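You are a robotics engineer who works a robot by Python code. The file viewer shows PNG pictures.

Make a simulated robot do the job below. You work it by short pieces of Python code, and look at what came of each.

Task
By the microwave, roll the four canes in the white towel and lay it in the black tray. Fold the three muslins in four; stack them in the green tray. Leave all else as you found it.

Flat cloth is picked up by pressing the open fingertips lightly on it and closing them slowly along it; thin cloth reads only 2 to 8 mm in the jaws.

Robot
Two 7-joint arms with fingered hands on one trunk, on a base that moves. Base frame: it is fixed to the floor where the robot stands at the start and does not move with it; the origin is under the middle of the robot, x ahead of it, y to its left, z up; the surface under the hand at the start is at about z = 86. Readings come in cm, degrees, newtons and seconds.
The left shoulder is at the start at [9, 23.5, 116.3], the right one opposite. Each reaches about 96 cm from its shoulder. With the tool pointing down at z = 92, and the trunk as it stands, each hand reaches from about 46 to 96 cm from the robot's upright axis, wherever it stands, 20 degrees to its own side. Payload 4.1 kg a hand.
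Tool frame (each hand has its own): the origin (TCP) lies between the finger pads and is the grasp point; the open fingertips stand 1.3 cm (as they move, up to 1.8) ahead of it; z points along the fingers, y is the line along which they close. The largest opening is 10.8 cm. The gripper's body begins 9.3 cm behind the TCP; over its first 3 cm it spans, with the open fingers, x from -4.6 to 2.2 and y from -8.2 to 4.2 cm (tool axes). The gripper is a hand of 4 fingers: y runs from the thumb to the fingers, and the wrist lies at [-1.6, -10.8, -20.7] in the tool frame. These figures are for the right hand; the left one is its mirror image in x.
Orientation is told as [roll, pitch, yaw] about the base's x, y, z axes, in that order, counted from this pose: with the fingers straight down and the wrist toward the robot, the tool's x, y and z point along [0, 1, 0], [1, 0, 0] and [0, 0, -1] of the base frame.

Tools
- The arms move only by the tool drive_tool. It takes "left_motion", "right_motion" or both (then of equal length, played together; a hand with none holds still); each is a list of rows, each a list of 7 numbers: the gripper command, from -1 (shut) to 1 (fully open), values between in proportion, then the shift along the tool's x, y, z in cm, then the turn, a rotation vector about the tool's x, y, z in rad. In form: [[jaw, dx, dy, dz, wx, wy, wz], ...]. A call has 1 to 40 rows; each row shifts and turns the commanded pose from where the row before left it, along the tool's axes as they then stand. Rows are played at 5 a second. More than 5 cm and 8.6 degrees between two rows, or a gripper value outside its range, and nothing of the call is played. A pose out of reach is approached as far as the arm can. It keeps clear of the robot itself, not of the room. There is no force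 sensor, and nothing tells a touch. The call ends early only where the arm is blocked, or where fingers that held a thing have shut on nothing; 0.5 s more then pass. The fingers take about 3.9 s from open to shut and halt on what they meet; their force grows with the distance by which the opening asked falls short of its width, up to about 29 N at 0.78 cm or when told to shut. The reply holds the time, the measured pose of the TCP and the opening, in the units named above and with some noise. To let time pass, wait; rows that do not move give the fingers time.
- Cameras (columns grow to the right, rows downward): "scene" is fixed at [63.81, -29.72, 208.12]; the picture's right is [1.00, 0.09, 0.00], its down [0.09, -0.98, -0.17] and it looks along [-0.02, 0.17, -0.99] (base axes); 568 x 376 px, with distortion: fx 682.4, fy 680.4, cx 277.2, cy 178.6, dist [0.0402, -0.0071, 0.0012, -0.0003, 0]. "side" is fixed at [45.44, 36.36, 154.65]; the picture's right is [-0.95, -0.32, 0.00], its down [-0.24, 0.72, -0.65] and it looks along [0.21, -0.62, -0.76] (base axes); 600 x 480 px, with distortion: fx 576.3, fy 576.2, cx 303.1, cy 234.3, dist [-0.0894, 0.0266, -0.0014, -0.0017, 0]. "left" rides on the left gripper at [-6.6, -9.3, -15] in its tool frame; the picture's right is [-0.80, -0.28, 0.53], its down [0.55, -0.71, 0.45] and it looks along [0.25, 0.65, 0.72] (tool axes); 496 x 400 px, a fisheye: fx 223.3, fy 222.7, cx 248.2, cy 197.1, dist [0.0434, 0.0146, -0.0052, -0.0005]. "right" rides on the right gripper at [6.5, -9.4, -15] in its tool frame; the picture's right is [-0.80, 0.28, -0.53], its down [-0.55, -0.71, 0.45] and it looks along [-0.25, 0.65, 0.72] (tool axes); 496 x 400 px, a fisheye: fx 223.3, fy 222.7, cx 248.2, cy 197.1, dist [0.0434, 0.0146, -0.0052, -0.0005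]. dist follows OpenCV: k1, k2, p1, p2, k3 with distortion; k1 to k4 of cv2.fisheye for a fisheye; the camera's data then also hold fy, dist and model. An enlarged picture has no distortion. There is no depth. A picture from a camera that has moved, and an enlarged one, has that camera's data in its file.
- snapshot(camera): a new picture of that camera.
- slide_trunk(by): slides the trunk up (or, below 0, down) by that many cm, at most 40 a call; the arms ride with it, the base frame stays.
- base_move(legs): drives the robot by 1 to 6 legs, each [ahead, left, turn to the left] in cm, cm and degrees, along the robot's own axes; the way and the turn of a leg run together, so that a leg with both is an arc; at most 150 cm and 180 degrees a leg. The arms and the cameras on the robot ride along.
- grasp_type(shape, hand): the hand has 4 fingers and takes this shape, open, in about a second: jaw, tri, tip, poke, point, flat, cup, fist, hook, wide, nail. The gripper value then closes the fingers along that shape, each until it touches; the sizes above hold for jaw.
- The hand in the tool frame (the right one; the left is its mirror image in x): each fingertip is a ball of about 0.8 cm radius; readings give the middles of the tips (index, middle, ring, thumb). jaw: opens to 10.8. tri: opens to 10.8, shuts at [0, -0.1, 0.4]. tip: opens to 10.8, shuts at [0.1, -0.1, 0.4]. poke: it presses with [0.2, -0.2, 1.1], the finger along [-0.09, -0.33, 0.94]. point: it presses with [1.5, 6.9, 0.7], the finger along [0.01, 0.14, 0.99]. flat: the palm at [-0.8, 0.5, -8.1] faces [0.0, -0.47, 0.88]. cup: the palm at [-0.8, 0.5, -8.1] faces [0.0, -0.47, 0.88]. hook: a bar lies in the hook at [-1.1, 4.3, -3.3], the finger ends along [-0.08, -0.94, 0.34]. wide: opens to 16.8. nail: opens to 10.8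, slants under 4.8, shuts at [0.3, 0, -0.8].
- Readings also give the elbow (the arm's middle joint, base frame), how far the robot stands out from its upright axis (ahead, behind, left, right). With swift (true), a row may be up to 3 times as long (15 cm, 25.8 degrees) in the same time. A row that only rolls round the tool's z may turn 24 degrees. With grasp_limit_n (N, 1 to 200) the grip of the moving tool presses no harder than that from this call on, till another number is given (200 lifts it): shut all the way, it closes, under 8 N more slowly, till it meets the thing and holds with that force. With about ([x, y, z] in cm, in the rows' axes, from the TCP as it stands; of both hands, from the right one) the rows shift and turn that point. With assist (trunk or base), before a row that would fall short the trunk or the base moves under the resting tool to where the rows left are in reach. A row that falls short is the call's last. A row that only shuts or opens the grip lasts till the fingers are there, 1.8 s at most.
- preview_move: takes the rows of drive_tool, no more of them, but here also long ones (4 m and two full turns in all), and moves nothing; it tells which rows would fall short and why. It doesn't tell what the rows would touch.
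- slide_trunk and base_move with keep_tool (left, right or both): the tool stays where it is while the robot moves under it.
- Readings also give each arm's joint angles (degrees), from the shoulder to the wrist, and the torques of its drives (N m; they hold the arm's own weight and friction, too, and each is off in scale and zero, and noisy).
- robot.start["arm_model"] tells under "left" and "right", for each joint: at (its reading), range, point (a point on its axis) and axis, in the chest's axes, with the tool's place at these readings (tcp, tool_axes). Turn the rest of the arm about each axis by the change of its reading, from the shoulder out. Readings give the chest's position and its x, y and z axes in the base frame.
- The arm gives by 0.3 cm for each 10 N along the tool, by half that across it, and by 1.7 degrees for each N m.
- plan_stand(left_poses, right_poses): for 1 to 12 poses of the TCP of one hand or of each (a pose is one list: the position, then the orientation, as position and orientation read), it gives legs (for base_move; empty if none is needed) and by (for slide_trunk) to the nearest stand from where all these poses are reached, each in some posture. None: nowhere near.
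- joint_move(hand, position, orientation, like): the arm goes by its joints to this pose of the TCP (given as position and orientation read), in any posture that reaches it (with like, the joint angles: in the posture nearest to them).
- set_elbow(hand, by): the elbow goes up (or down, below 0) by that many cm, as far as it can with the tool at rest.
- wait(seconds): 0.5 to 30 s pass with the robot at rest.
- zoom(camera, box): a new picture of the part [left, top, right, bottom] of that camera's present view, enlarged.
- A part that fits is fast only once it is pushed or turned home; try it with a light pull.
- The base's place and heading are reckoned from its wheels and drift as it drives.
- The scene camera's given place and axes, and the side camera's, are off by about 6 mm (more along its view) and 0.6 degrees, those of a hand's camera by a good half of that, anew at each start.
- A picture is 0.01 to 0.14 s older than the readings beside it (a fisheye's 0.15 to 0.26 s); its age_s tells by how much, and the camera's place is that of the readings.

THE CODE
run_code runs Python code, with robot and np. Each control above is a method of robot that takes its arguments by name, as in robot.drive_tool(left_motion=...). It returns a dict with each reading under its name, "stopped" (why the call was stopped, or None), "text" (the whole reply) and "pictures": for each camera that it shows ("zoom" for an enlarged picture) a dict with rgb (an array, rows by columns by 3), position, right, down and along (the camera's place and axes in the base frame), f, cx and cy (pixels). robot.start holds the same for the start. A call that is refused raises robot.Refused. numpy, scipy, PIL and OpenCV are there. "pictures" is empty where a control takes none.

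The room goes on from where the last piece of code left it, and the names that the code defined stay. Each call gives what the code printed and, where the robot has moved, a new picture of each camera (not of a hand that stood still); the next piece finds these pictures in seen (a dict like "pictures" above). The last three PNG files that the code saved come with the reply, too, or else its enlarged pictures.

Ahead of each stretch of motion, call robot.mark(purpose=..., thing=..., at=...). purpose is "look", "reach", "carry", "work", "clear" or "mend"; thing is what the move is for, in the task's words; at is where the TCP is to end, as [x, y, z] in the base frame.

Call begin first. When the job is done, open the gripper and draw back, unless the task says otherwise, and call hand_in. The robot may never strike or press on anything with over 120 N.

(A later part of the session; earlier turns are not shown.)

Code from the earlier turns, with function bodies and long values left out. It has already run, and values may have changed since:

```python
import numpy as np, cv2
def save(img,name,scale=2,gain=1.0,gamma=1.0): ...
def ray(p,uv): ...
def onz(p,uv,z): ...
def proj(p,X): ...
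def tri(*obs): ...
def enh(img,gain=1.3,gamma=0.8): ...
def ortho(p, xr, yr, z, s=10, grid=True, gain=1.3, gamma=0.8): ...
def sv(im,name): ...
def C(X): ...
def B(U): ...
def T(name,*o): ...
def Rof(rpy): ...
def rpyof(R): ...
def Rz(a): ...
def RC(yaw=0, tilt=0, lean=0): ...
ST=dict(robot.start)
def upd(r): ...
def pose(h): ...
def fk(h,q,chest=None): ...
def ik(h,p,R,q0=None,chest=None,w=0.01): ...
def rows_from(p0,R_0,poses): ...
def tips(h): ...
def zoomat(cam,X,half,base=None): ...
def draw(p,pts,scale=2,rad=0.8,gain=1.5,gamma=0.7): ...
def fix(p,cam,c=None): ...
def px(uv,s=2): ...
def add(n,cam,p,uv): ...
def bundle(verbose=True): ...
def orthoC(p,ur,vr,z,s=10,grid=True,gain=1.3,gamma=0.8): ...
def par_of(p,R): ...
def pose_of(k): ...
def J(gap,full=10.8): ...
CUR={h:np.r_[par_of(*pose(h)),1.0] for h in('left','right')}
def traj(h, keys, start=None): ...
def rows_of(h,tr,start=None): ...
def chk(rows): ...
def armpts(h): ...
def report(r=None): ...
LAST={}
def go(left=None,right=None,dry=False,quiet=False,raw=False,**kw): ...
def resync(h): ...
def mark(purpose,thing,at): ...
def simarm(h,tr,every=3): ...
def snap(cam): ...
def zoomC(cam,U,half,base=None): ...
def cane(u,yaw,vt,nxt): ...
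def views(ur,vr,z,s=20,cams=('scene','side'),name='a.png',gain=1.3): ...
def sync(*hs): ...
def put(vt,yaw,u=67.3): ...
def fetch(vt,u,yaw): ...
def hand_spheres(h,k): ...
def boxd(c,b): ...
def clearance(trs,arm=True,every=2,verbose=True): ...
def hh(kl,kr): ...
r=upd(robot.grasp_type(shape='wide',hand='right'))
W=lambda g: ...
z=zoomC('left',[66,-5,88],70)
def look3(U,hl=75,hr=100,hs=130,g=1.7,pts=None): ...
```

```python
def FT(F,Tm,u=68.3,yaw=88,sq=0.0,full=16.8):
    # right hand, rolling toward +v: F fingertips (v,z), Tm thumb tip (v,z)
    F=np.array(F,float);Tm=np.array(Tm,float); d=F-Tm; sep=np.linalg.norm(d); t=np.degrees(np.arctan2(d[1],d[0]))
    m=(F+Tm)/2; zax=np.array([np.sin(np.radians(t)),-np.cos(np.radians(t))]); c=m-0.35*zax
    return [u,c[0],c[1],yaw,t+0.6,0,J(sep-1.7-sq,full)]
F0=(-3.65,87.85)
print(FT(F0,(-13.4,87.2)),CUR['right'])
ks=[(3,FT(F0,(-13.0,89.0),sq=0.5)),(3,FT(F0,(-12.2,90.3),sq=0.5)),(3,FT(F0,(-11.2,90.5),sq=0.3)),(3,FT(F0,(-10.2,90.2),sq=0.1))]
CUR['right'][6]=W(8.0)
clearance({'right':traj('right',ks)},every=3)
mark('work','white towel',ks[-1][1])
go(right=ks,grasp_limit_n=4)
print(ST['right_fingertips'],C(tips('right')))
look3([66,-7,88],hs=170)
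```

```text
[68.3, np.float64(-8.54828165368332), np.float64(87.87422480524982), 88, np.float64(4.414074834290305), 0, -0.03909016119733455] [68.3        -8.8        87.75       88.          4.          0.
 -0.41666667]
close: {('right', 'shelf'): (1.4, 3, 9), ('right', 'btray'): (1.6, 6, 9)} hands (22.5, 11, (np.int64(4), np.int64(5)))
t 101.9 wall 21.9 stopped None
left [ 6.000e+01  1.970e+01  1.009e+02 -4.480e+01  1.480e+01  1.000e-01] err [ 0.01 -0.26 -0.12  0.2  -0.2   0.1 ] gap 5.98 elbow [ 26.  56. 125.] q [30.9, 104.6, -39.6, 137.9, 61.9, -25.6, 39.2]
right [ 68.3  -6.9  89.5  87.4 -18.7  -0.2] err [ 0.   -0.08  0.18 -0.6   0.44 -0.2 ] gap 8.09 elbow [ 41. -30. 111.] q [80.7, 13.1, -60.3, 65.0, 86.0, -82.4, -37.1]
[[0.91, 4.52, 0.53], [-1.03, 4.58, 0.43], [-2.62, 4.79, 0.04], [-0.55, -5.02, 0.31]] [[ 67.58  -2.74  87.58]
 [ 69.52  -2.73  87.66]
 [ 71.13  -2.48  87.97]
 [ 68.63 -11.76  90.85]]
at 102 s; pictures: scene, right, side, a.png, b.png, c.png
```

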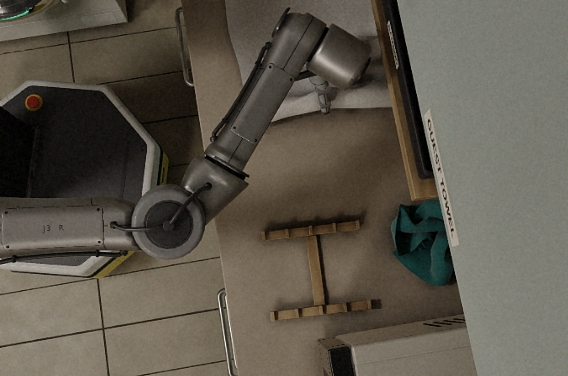

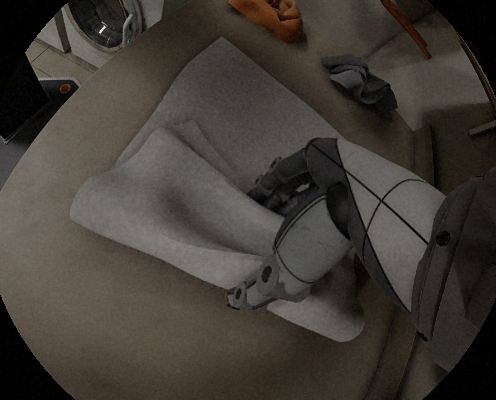

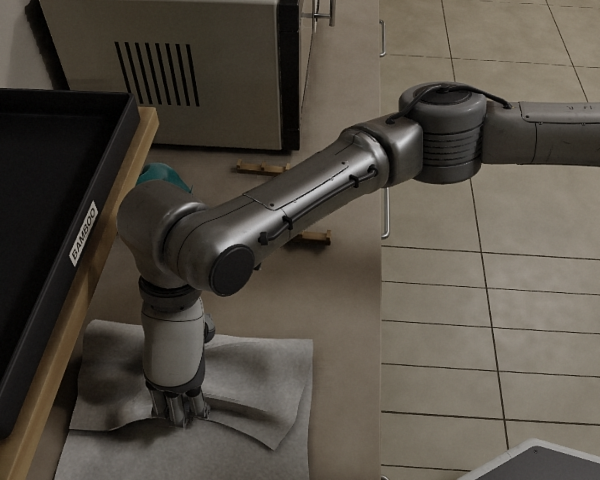

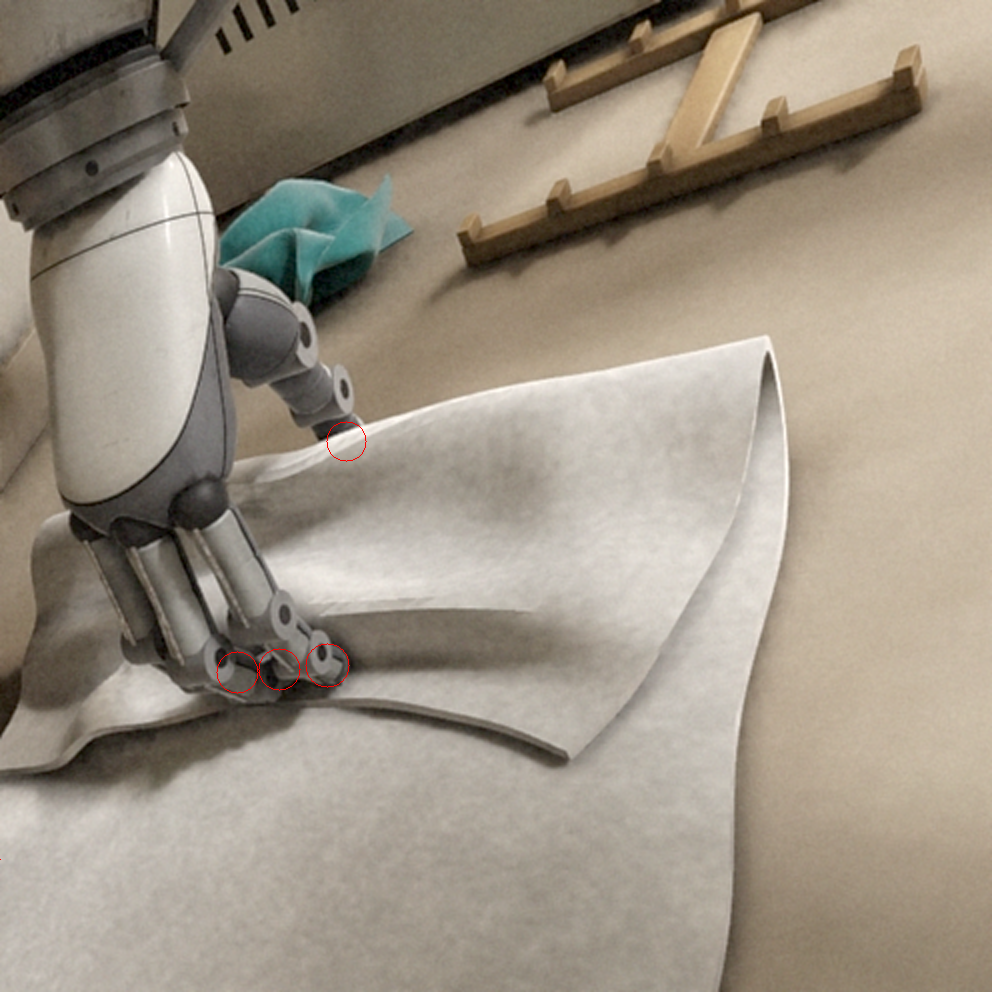

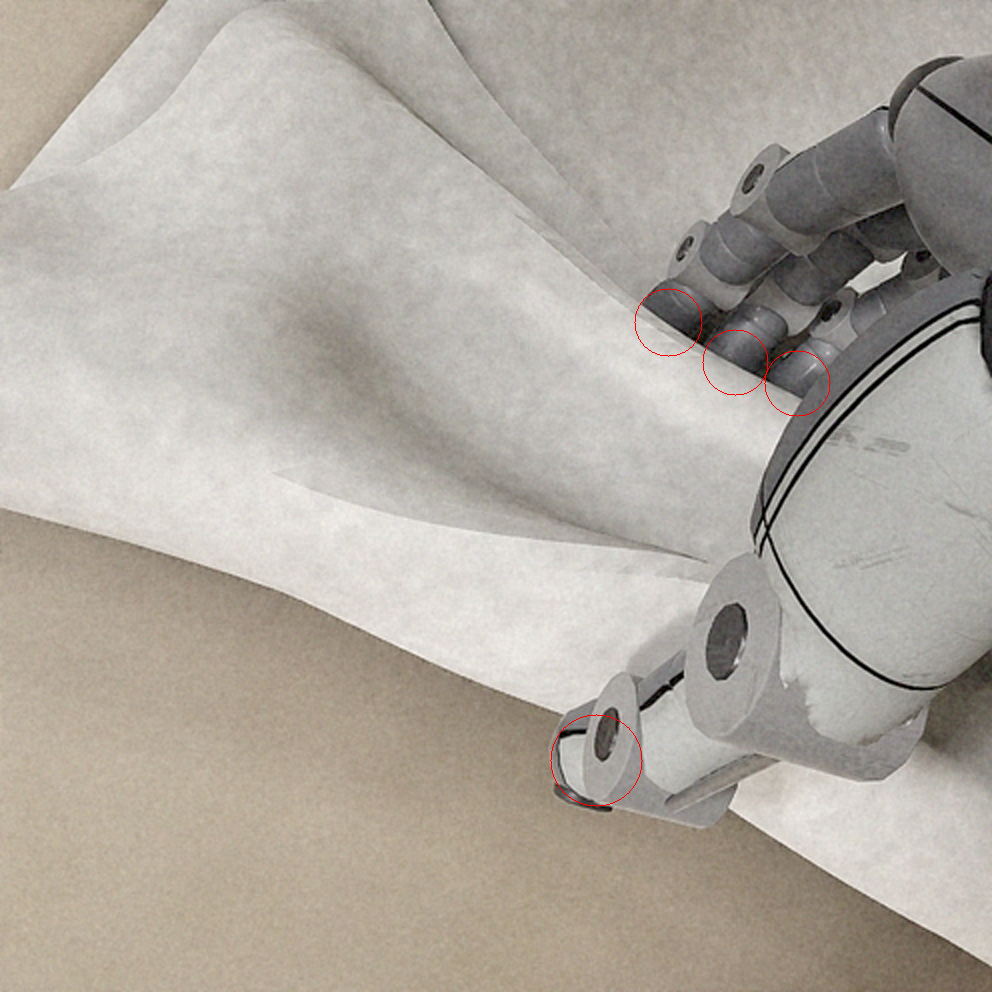

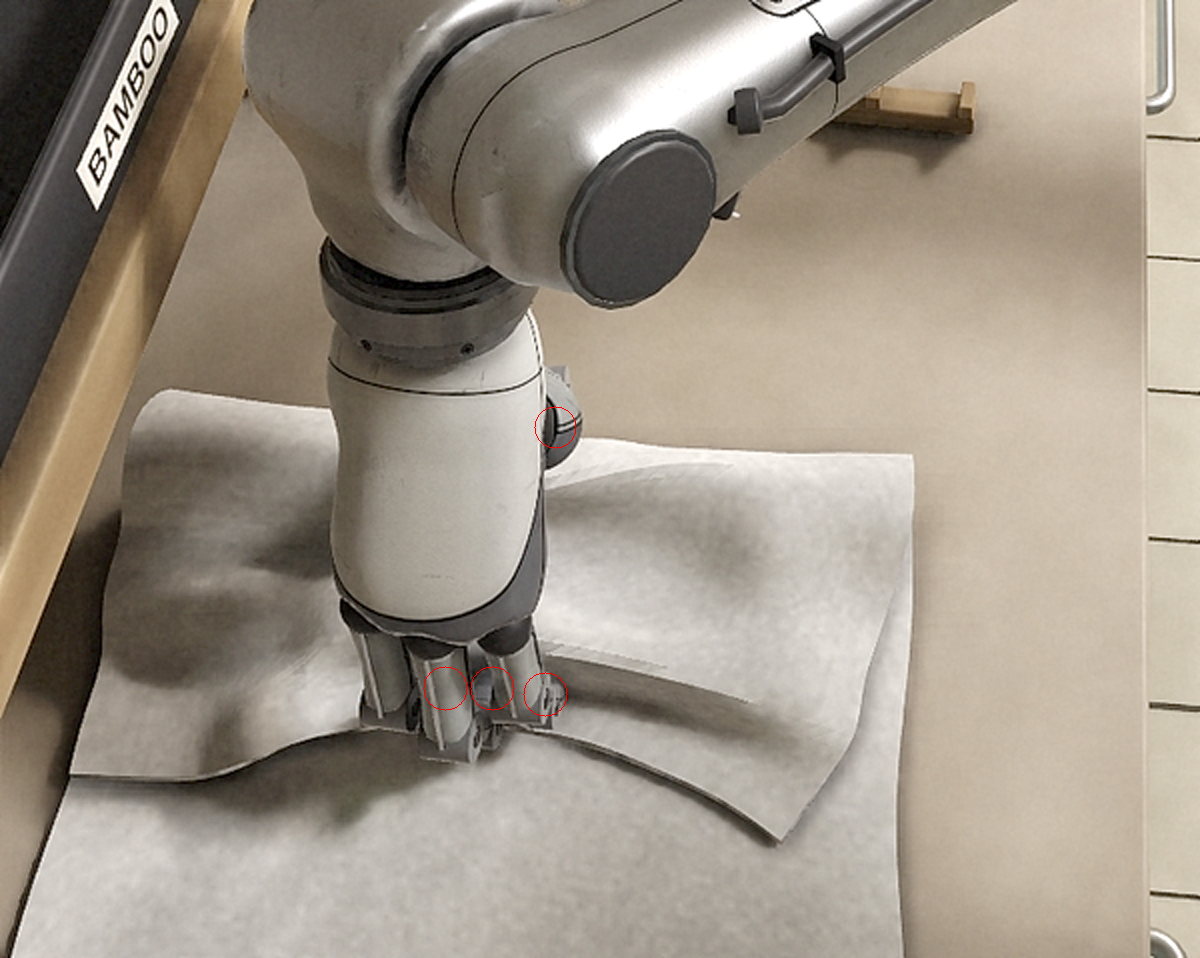

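```python
mark('work','white towel',CUR['right'])
go(right=[(7,[None,None,89.35,None,None,None,W(5.4)])],grasp_limit_n=12)
print(ST['right_fingertips'],C(tips('right')))
look3([66,-7,88],hs=170)
```

```text
t 103.8 wall 13.1 stopped None
left [ 6.000e+01  1.980e+01  1.008e+02 -4.480e+01  1.480e+01  1.000e-01] err [ 0.02 -0.19 -0.17  0.2  -0.2   0.1 ] gap 5.98 elbow [ 26.  56. 125.] q [30.9, 104.6, -39.6, 137.9, 61.8, -25.6, 39.3]
right [ 68.3  -6.7  89.5  87.5 -19.1  -0.2] err [-0.    0.11  0.18 -0.5   0.04 -0.2 ] gap 5.69 elbow [ 41. -30. 111.] q [80.9, 12.8, -60.4, 64.8, 85.9, -82.6, -37.1]
[[0.81, 3.67, 0.38], [-0.95, 3.83, 0.39], [-2.69, 4.12, 0.15], [-0.3, -3.54, 0.27]] [[ 67.64  -3.32  87.97]
 [ 69.4   -3.25  87.91]
 [ 71.15  -2.97  88.05]
 [ 68.45 -10.14  90.43]]
at 106 s; pictures: scene, right, side, a.png, b.png, c.png
```

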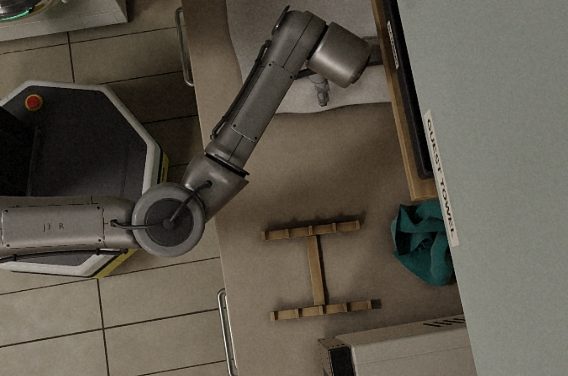

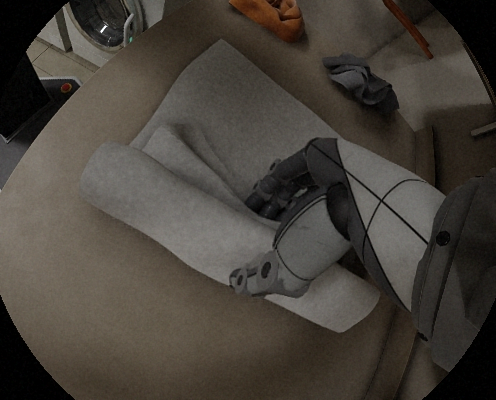

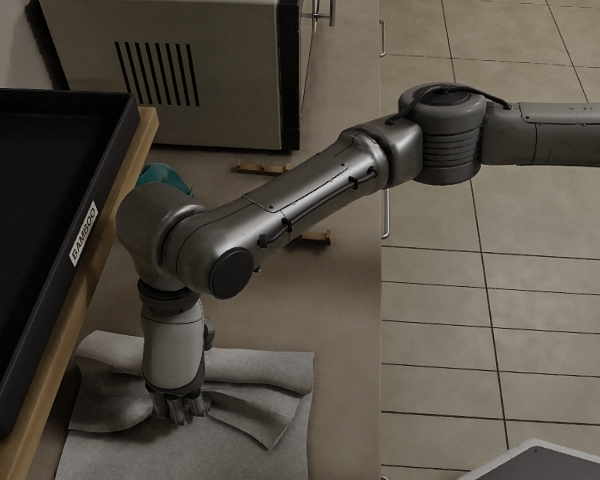

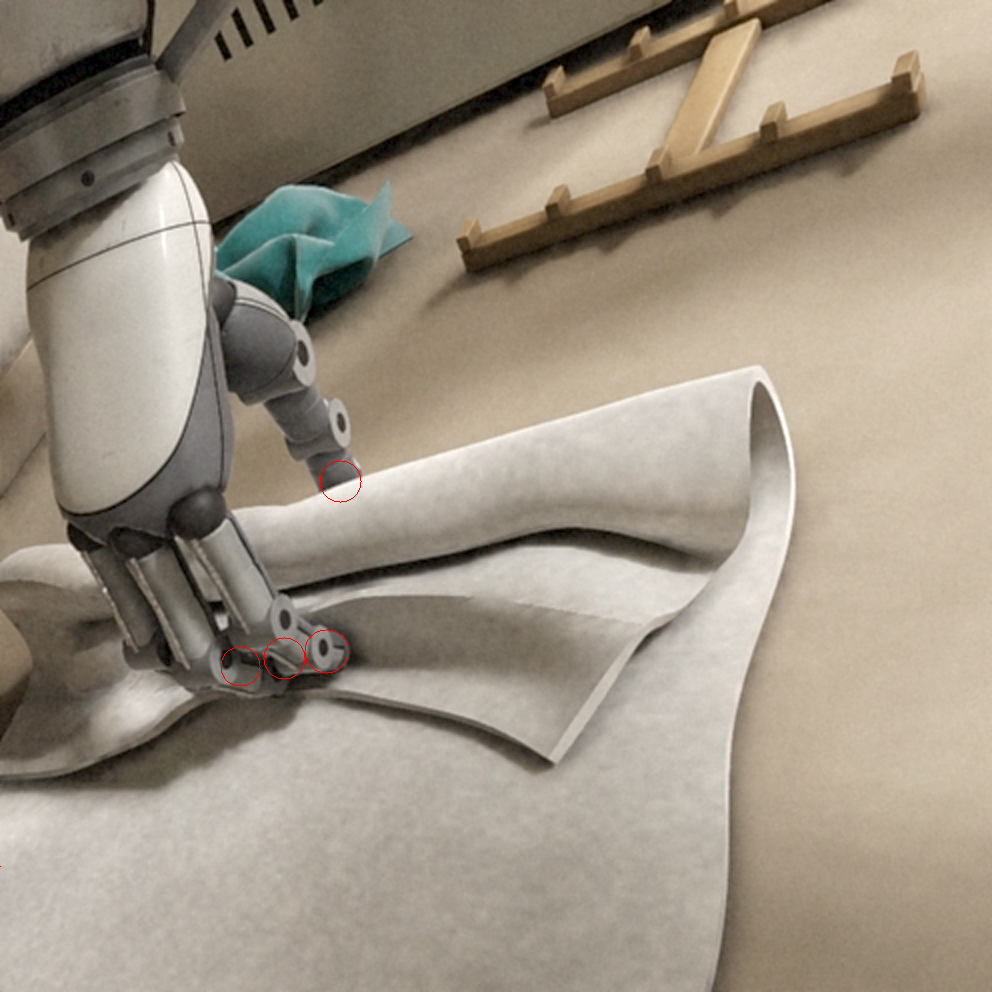

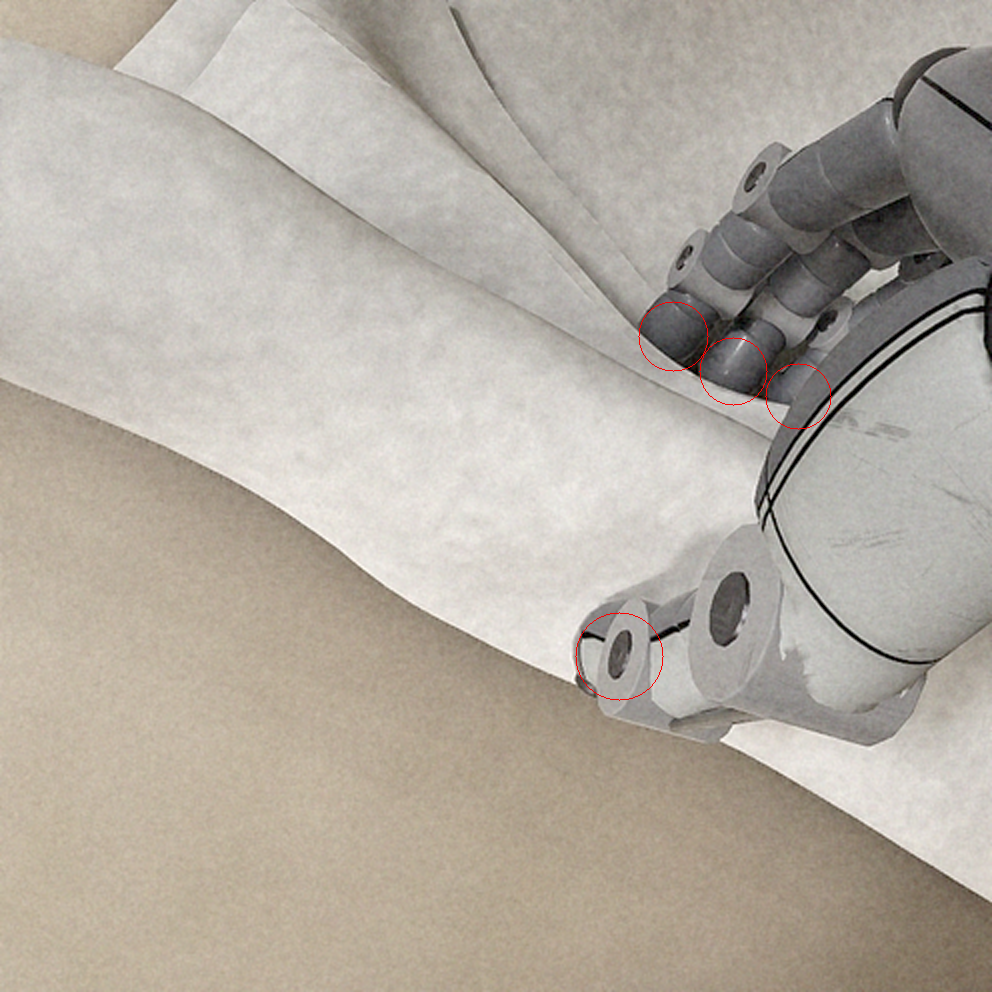

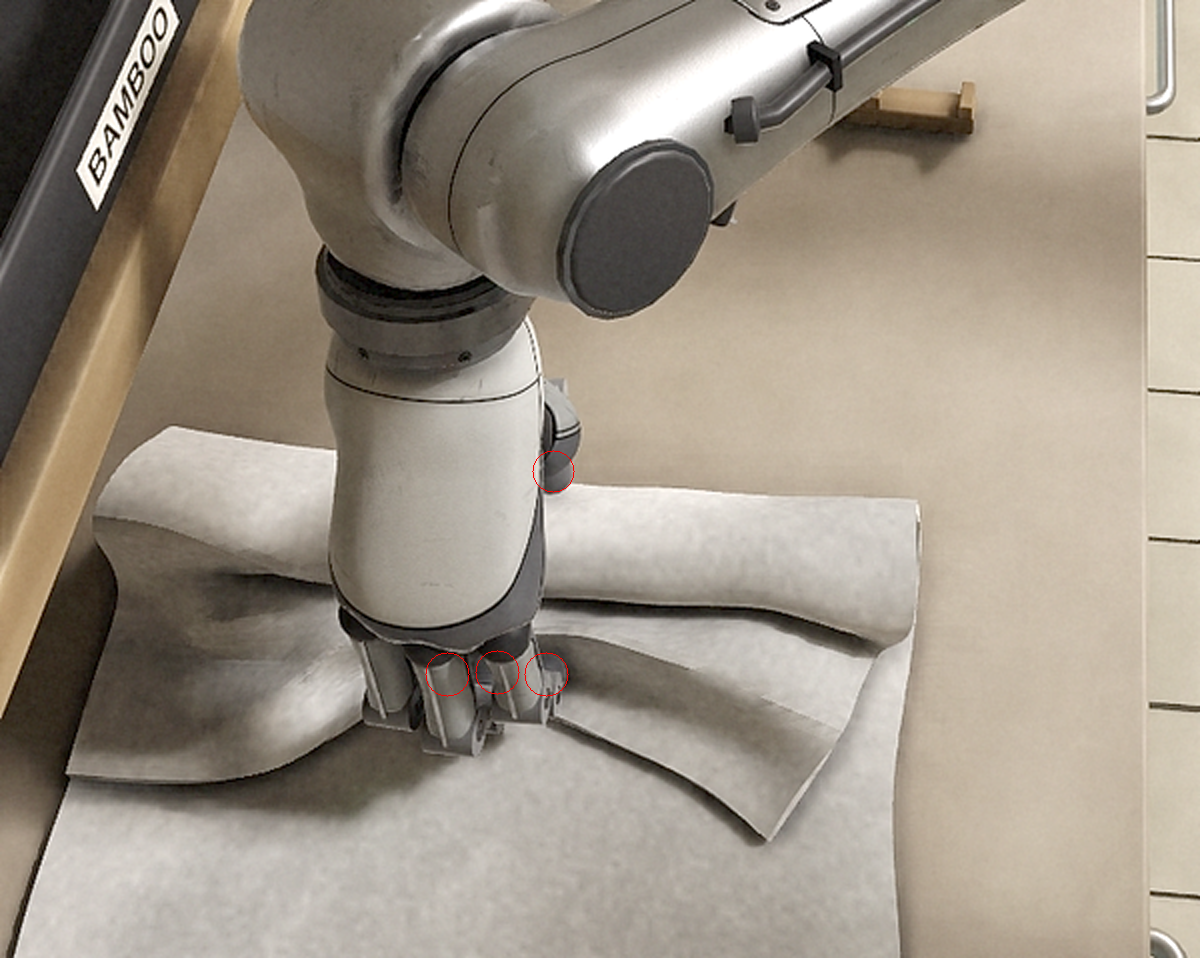

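```python
T('loop top near end',(LAST['zl'],px((758,368))),(LAST['zs'],px((915,503))))
sync('right')
F0=(-3.3,87.95)
ks=[(4,FT(F0,(-8.6,91.0))),(4,FT(F0,(-7.1,91.5)))]
clearance({'right':traj('right',ks)},every=2)
mark('work','white towel',ks[-1][1])
go(right=ks)
print(ST['right_fingertips'],C(tips('right')))
look3([66,-5,88],hs=170)
```

```text
loop top near end [55.58  3.56 91.06] ctr [54.84 -9.7  91.06] [0.02, 0.02]
close: {('right', 'shelf'): (1.3, 7, 9), ('right', 'btray'): (1.3, 7, 9)} hands (13.5, 7, (np.int64(4), np.int64(9)))
t 107.9 wall 21.3 stopped None
left [ 6.000e+01  1.980e+01  1.008e+02 -4.480e+01  1.480e+01  1.000e-01] err [ 0.01 -0.22 -0.18  0.2  -0.2   0.1 ] gap 5.98 elbow [ 26.  56. 124.] q [30.8, 104.2, -39.7, 137.9, 61.3, -25.9, 39.5]
right [ 68.3  -4.9  90.1  88.2 -42.2   0.1] err [0.03 0.11 0.11 0.2  0.25 0.1 ] gap 4.03 elbow [ 41. -18. 114.] q [91.1, -1.9, -72.1, 45.1, 82.6, -91.6, -38.0]
[[0.82, 2.64, 0.45], [-0.92, 2.57, 0.32], [-2.67, 2.86, 0.02], [-0.23, -2.79, 0.32]] [[67.56 -3.17 87.98]
 [69.3  -3.19 88.13]
 [71.06 -2.83 88.15]
 [68.48 -7.14 91.73]]
at 108 s; pictures: scene, right, side, a.png, b.png, c.png
```

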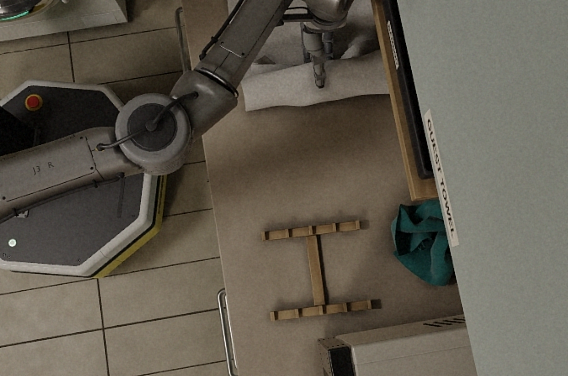

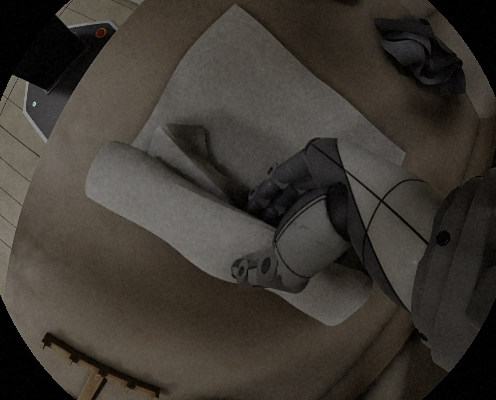

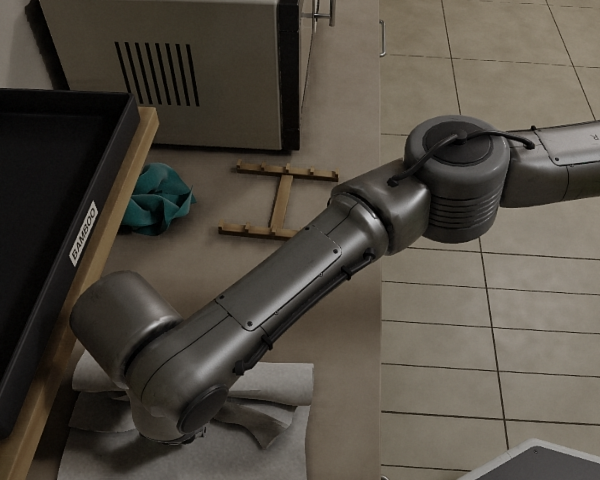

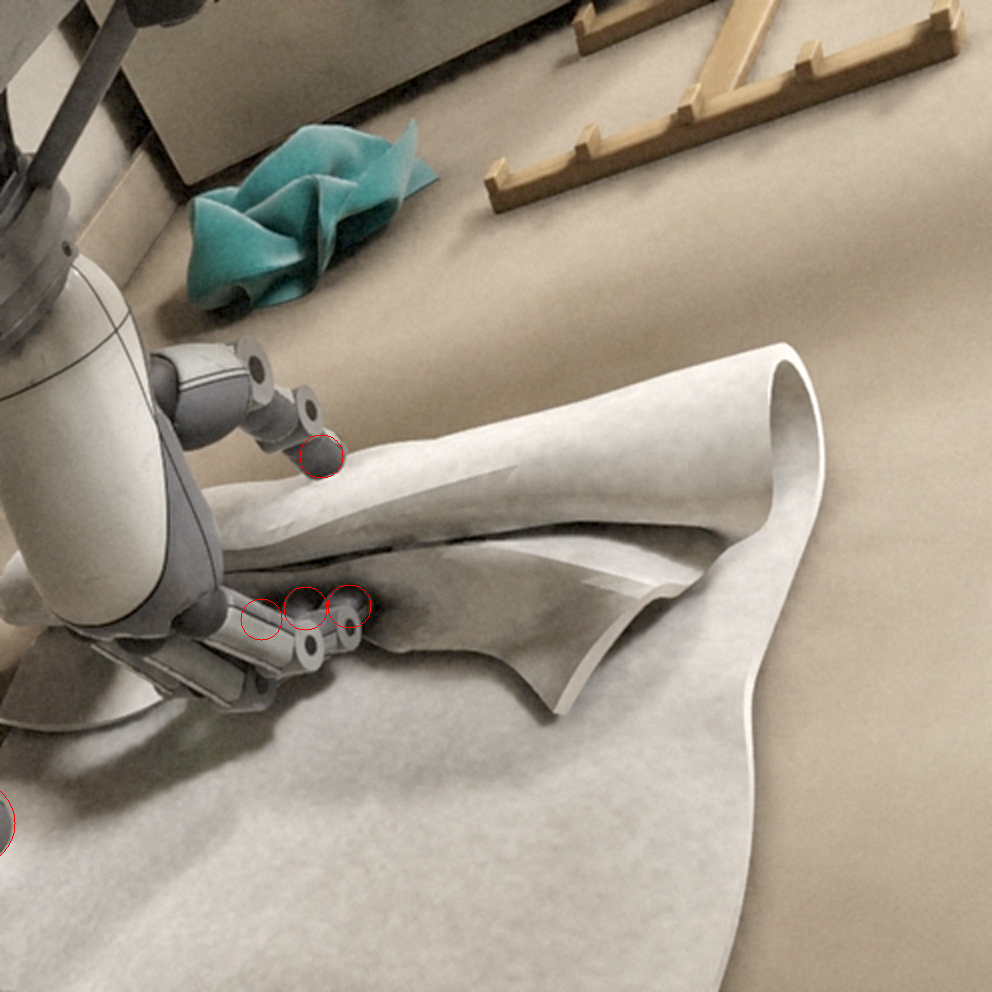

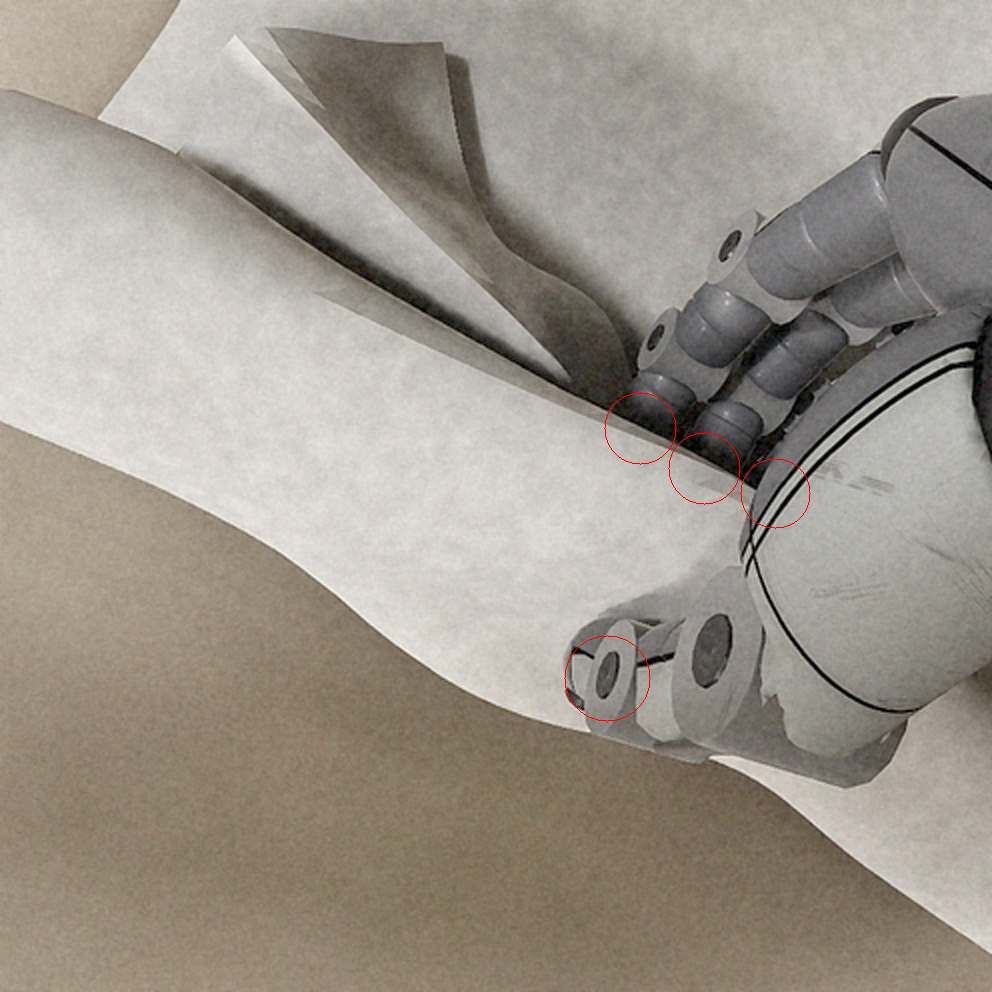

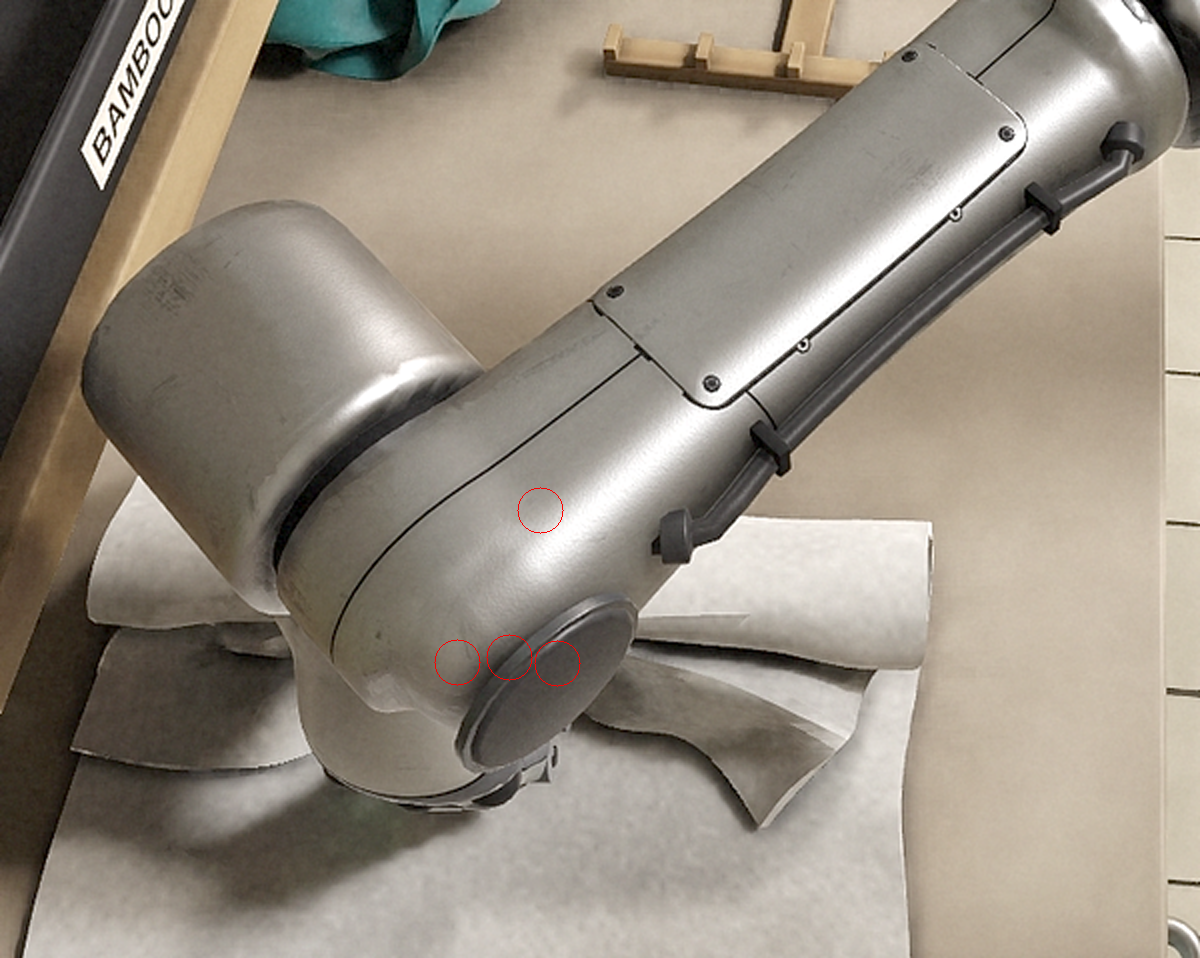

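```python
views((50,88),(-20,10),89.0,22,gain=1.6,cams=('scene','right','left'))
T('ridge near',(LAST['zl'],px((650,598))),(LAST['zr'],px((250,35))))
T('corner',(LAST['zl'],px((557,713))),(LAST['zr'],px((443,43))))
```

```text
ridge near [55.59 12.82 89.18] ctr [57.04 -0.71 89.18] [0.05, 0.05]
corner [57.61 15.53 86.98] ctr [59.65  1.44 86.98] [0.09, 0.09]
at 108 s; pictures: a.png
```

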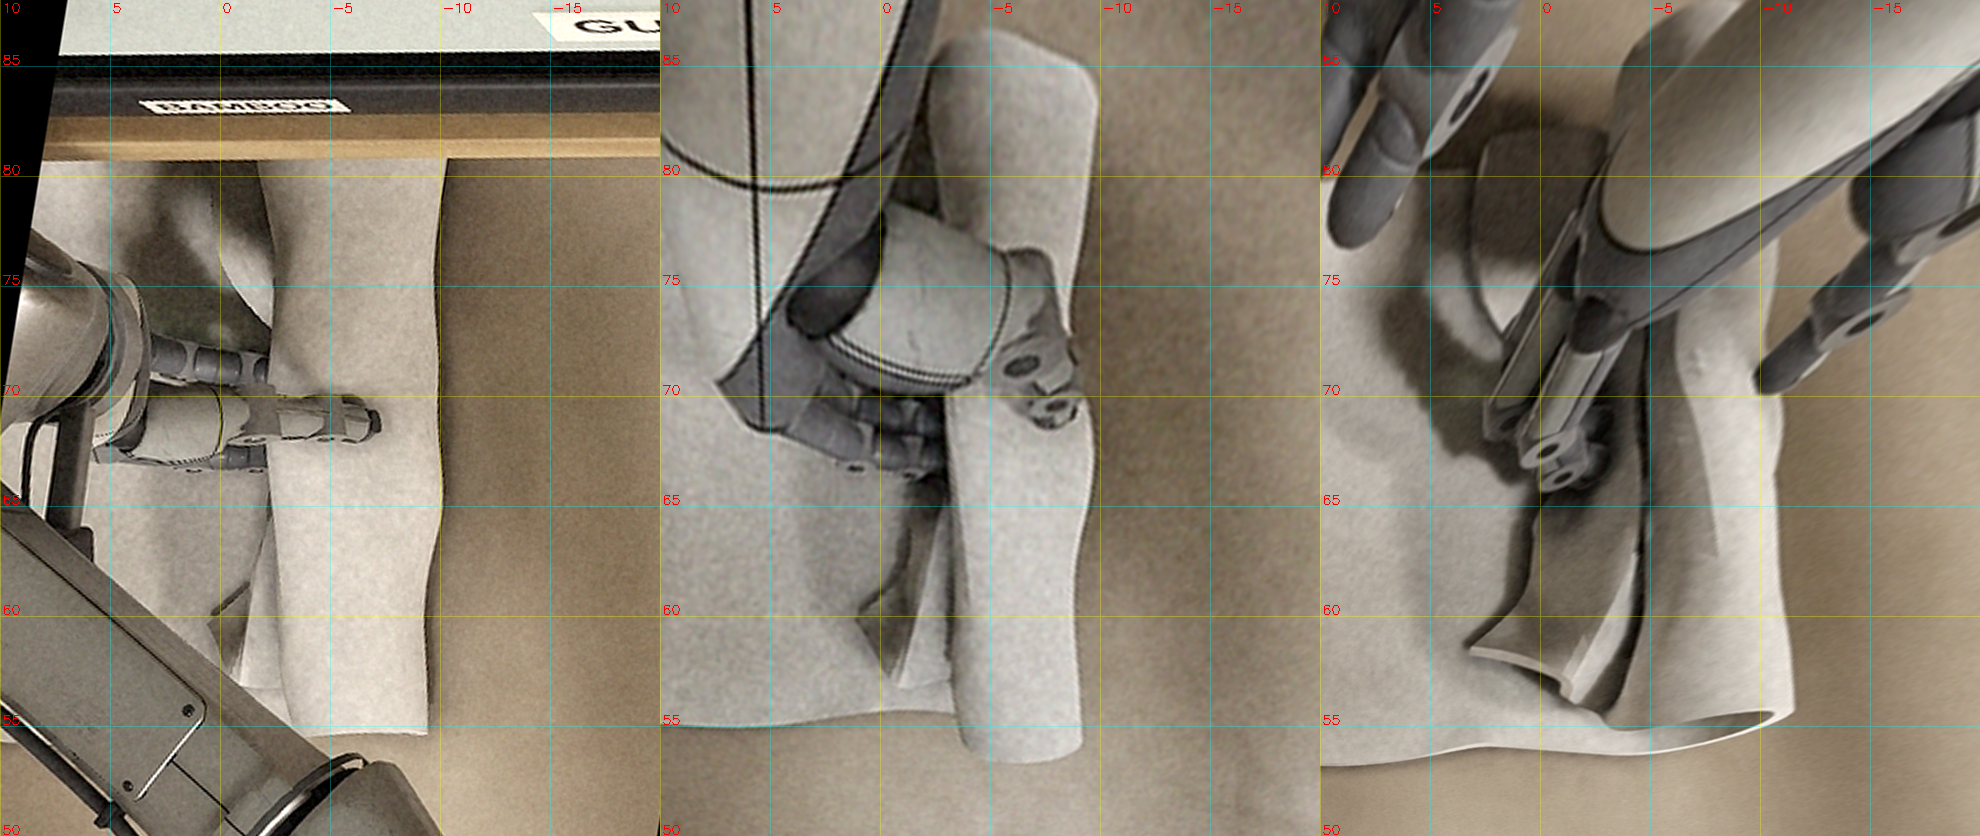

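```python
sync('right')
ks=[(4,FT((-1.9,87.9),(-5.4,91.2),u=68.1)),(4,FT((-0.2,87.9),(-3.3,90.8),u=68.0)),(4,FT((1.6,87.9),(-1.4,90.2),u=67.9))]
tr=go(right=ks,dry=True); clearance(tr,every=3); simarm('right',tr['right'],4)
```

```text
right 12 rows, max step (np.float64(0.61), np.float64(1.92))
right hand would fall short: row 9 (row 9: the arm would meet the robot's body; short by 0.6 cm and 1.0 degrees; another posture of the arm reaches the last pose; with assist the robot looks for a place from which the rows are in reach)
right fingertips at the last pose, as now bent (base frame): [[64.8, 17.8, 87.2], [66.4, 18.2, 87.2], [68.1, 18.9, 87.4], [66.6, 14.0, 90.4]]
close: {('right', 'shelf'): (1.3, 0, 9), ('right', 'btray'): (1.3, 0, 9)} hands (10.2, 9, (np.int64(4), np.int64(9)))
0 [ 68.  -5.  90.  88. -42.   0.] e 0.0 wrist [ 70.   1. 113.] elbow [ 41. -17. 114.] [ 91.  -3. -72.  42.  83. -91. -40.]
4 [ 68.  -3.  90.  88. -43.   0.] e 0.0 wrist [ 70.   3. 112.] elbow [ 41. -15. 114.] [ 92.  -7. -72.  38.  83. -91. -40.]
8 [ 68.  -1.  90.  88. -42.   0.] e 0.0 wrist [ 70.   5. 112.] elbow [ 40. -12. 114.] [ 94. -11. -72.  31.  84. -90. -43.]
11 [ 68.   0.  89.  88. -37.   0.] e 0.0 wrist [ 70.   4. 112.] elbow [ 40. -14. 114.] [ 92.  -8. -70.  36.  84. -88. -41.]
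at 108 s; pictures: scene, side
```

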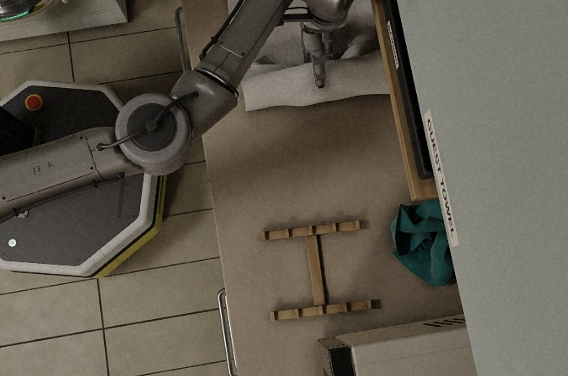

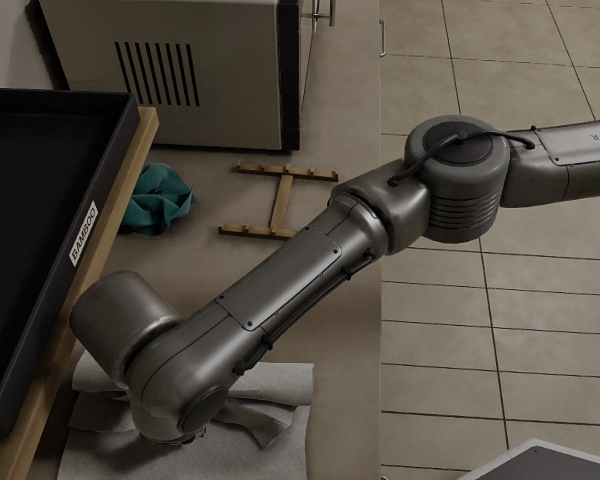

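```python
ks=[(4,FT((-1.5,87.9),(-5.4,91.2),u=68.1)),(4,FT((1.4,87.9),(-3.2,90.8),u=68.0)),(4,FT((4.0,87.9),(-1.0,90.2),u=67.9))]
t=robot.preview_move(right_motion=rows_of('right',traj('right',ks)))['text']; print(t); assert 'every row' in t
mark('work','white towel',ks[-1][1])
go(right=ks)
print(ST['right_fingertips'],C(tips('right')))
look3([66,-2,88],hs=170)
```

```text
every row is in reach
right fingertips at the last pose, as now bent (base frame): [[64.4, 19.5, 87.7], [66.0, 19.9, 87.8], [67.7, 20.5, 87.9], [66.3, 15.0, 89.9]]
t 110.9 wall 27.7 stopped None
left [ 60.1  19.8 100.8 -44.7  14.8  -0. ] err [ 0.11 -0.2  -0.21  0.3  -0.2  -0.  ] gap 5.98 elbow [ 26.  56. 125.] q [31.5, 104.5, -40.4, 138.0, 61.4, -25.6, 39.6]
right [ 67.9   1.5  89.1  88.  -24.4   0.1] err [ 0.01 -0.12 -0.25  0.   -0.3   0.1 ] gap 3.26 elbow [ 42. -21. 116.] q [92.9, 2.1, -76.2, 51.6, 98.1, -75.7, -36.0]
[[0.8, 2.07, 0.38], [-0.89, 2.24, 0.34], [-2.71, 2.09, 0.13], [-0.23, -2.54, 0.19]] [[67.17  3.28 87.92]
 [68.87  3.4  87.88]
 [70.69  3.28 88.13]
 [68.06 -0.87 90.  ]]
at 112 s; pictures: scene, right, side, a.png, b.png, c.png
```

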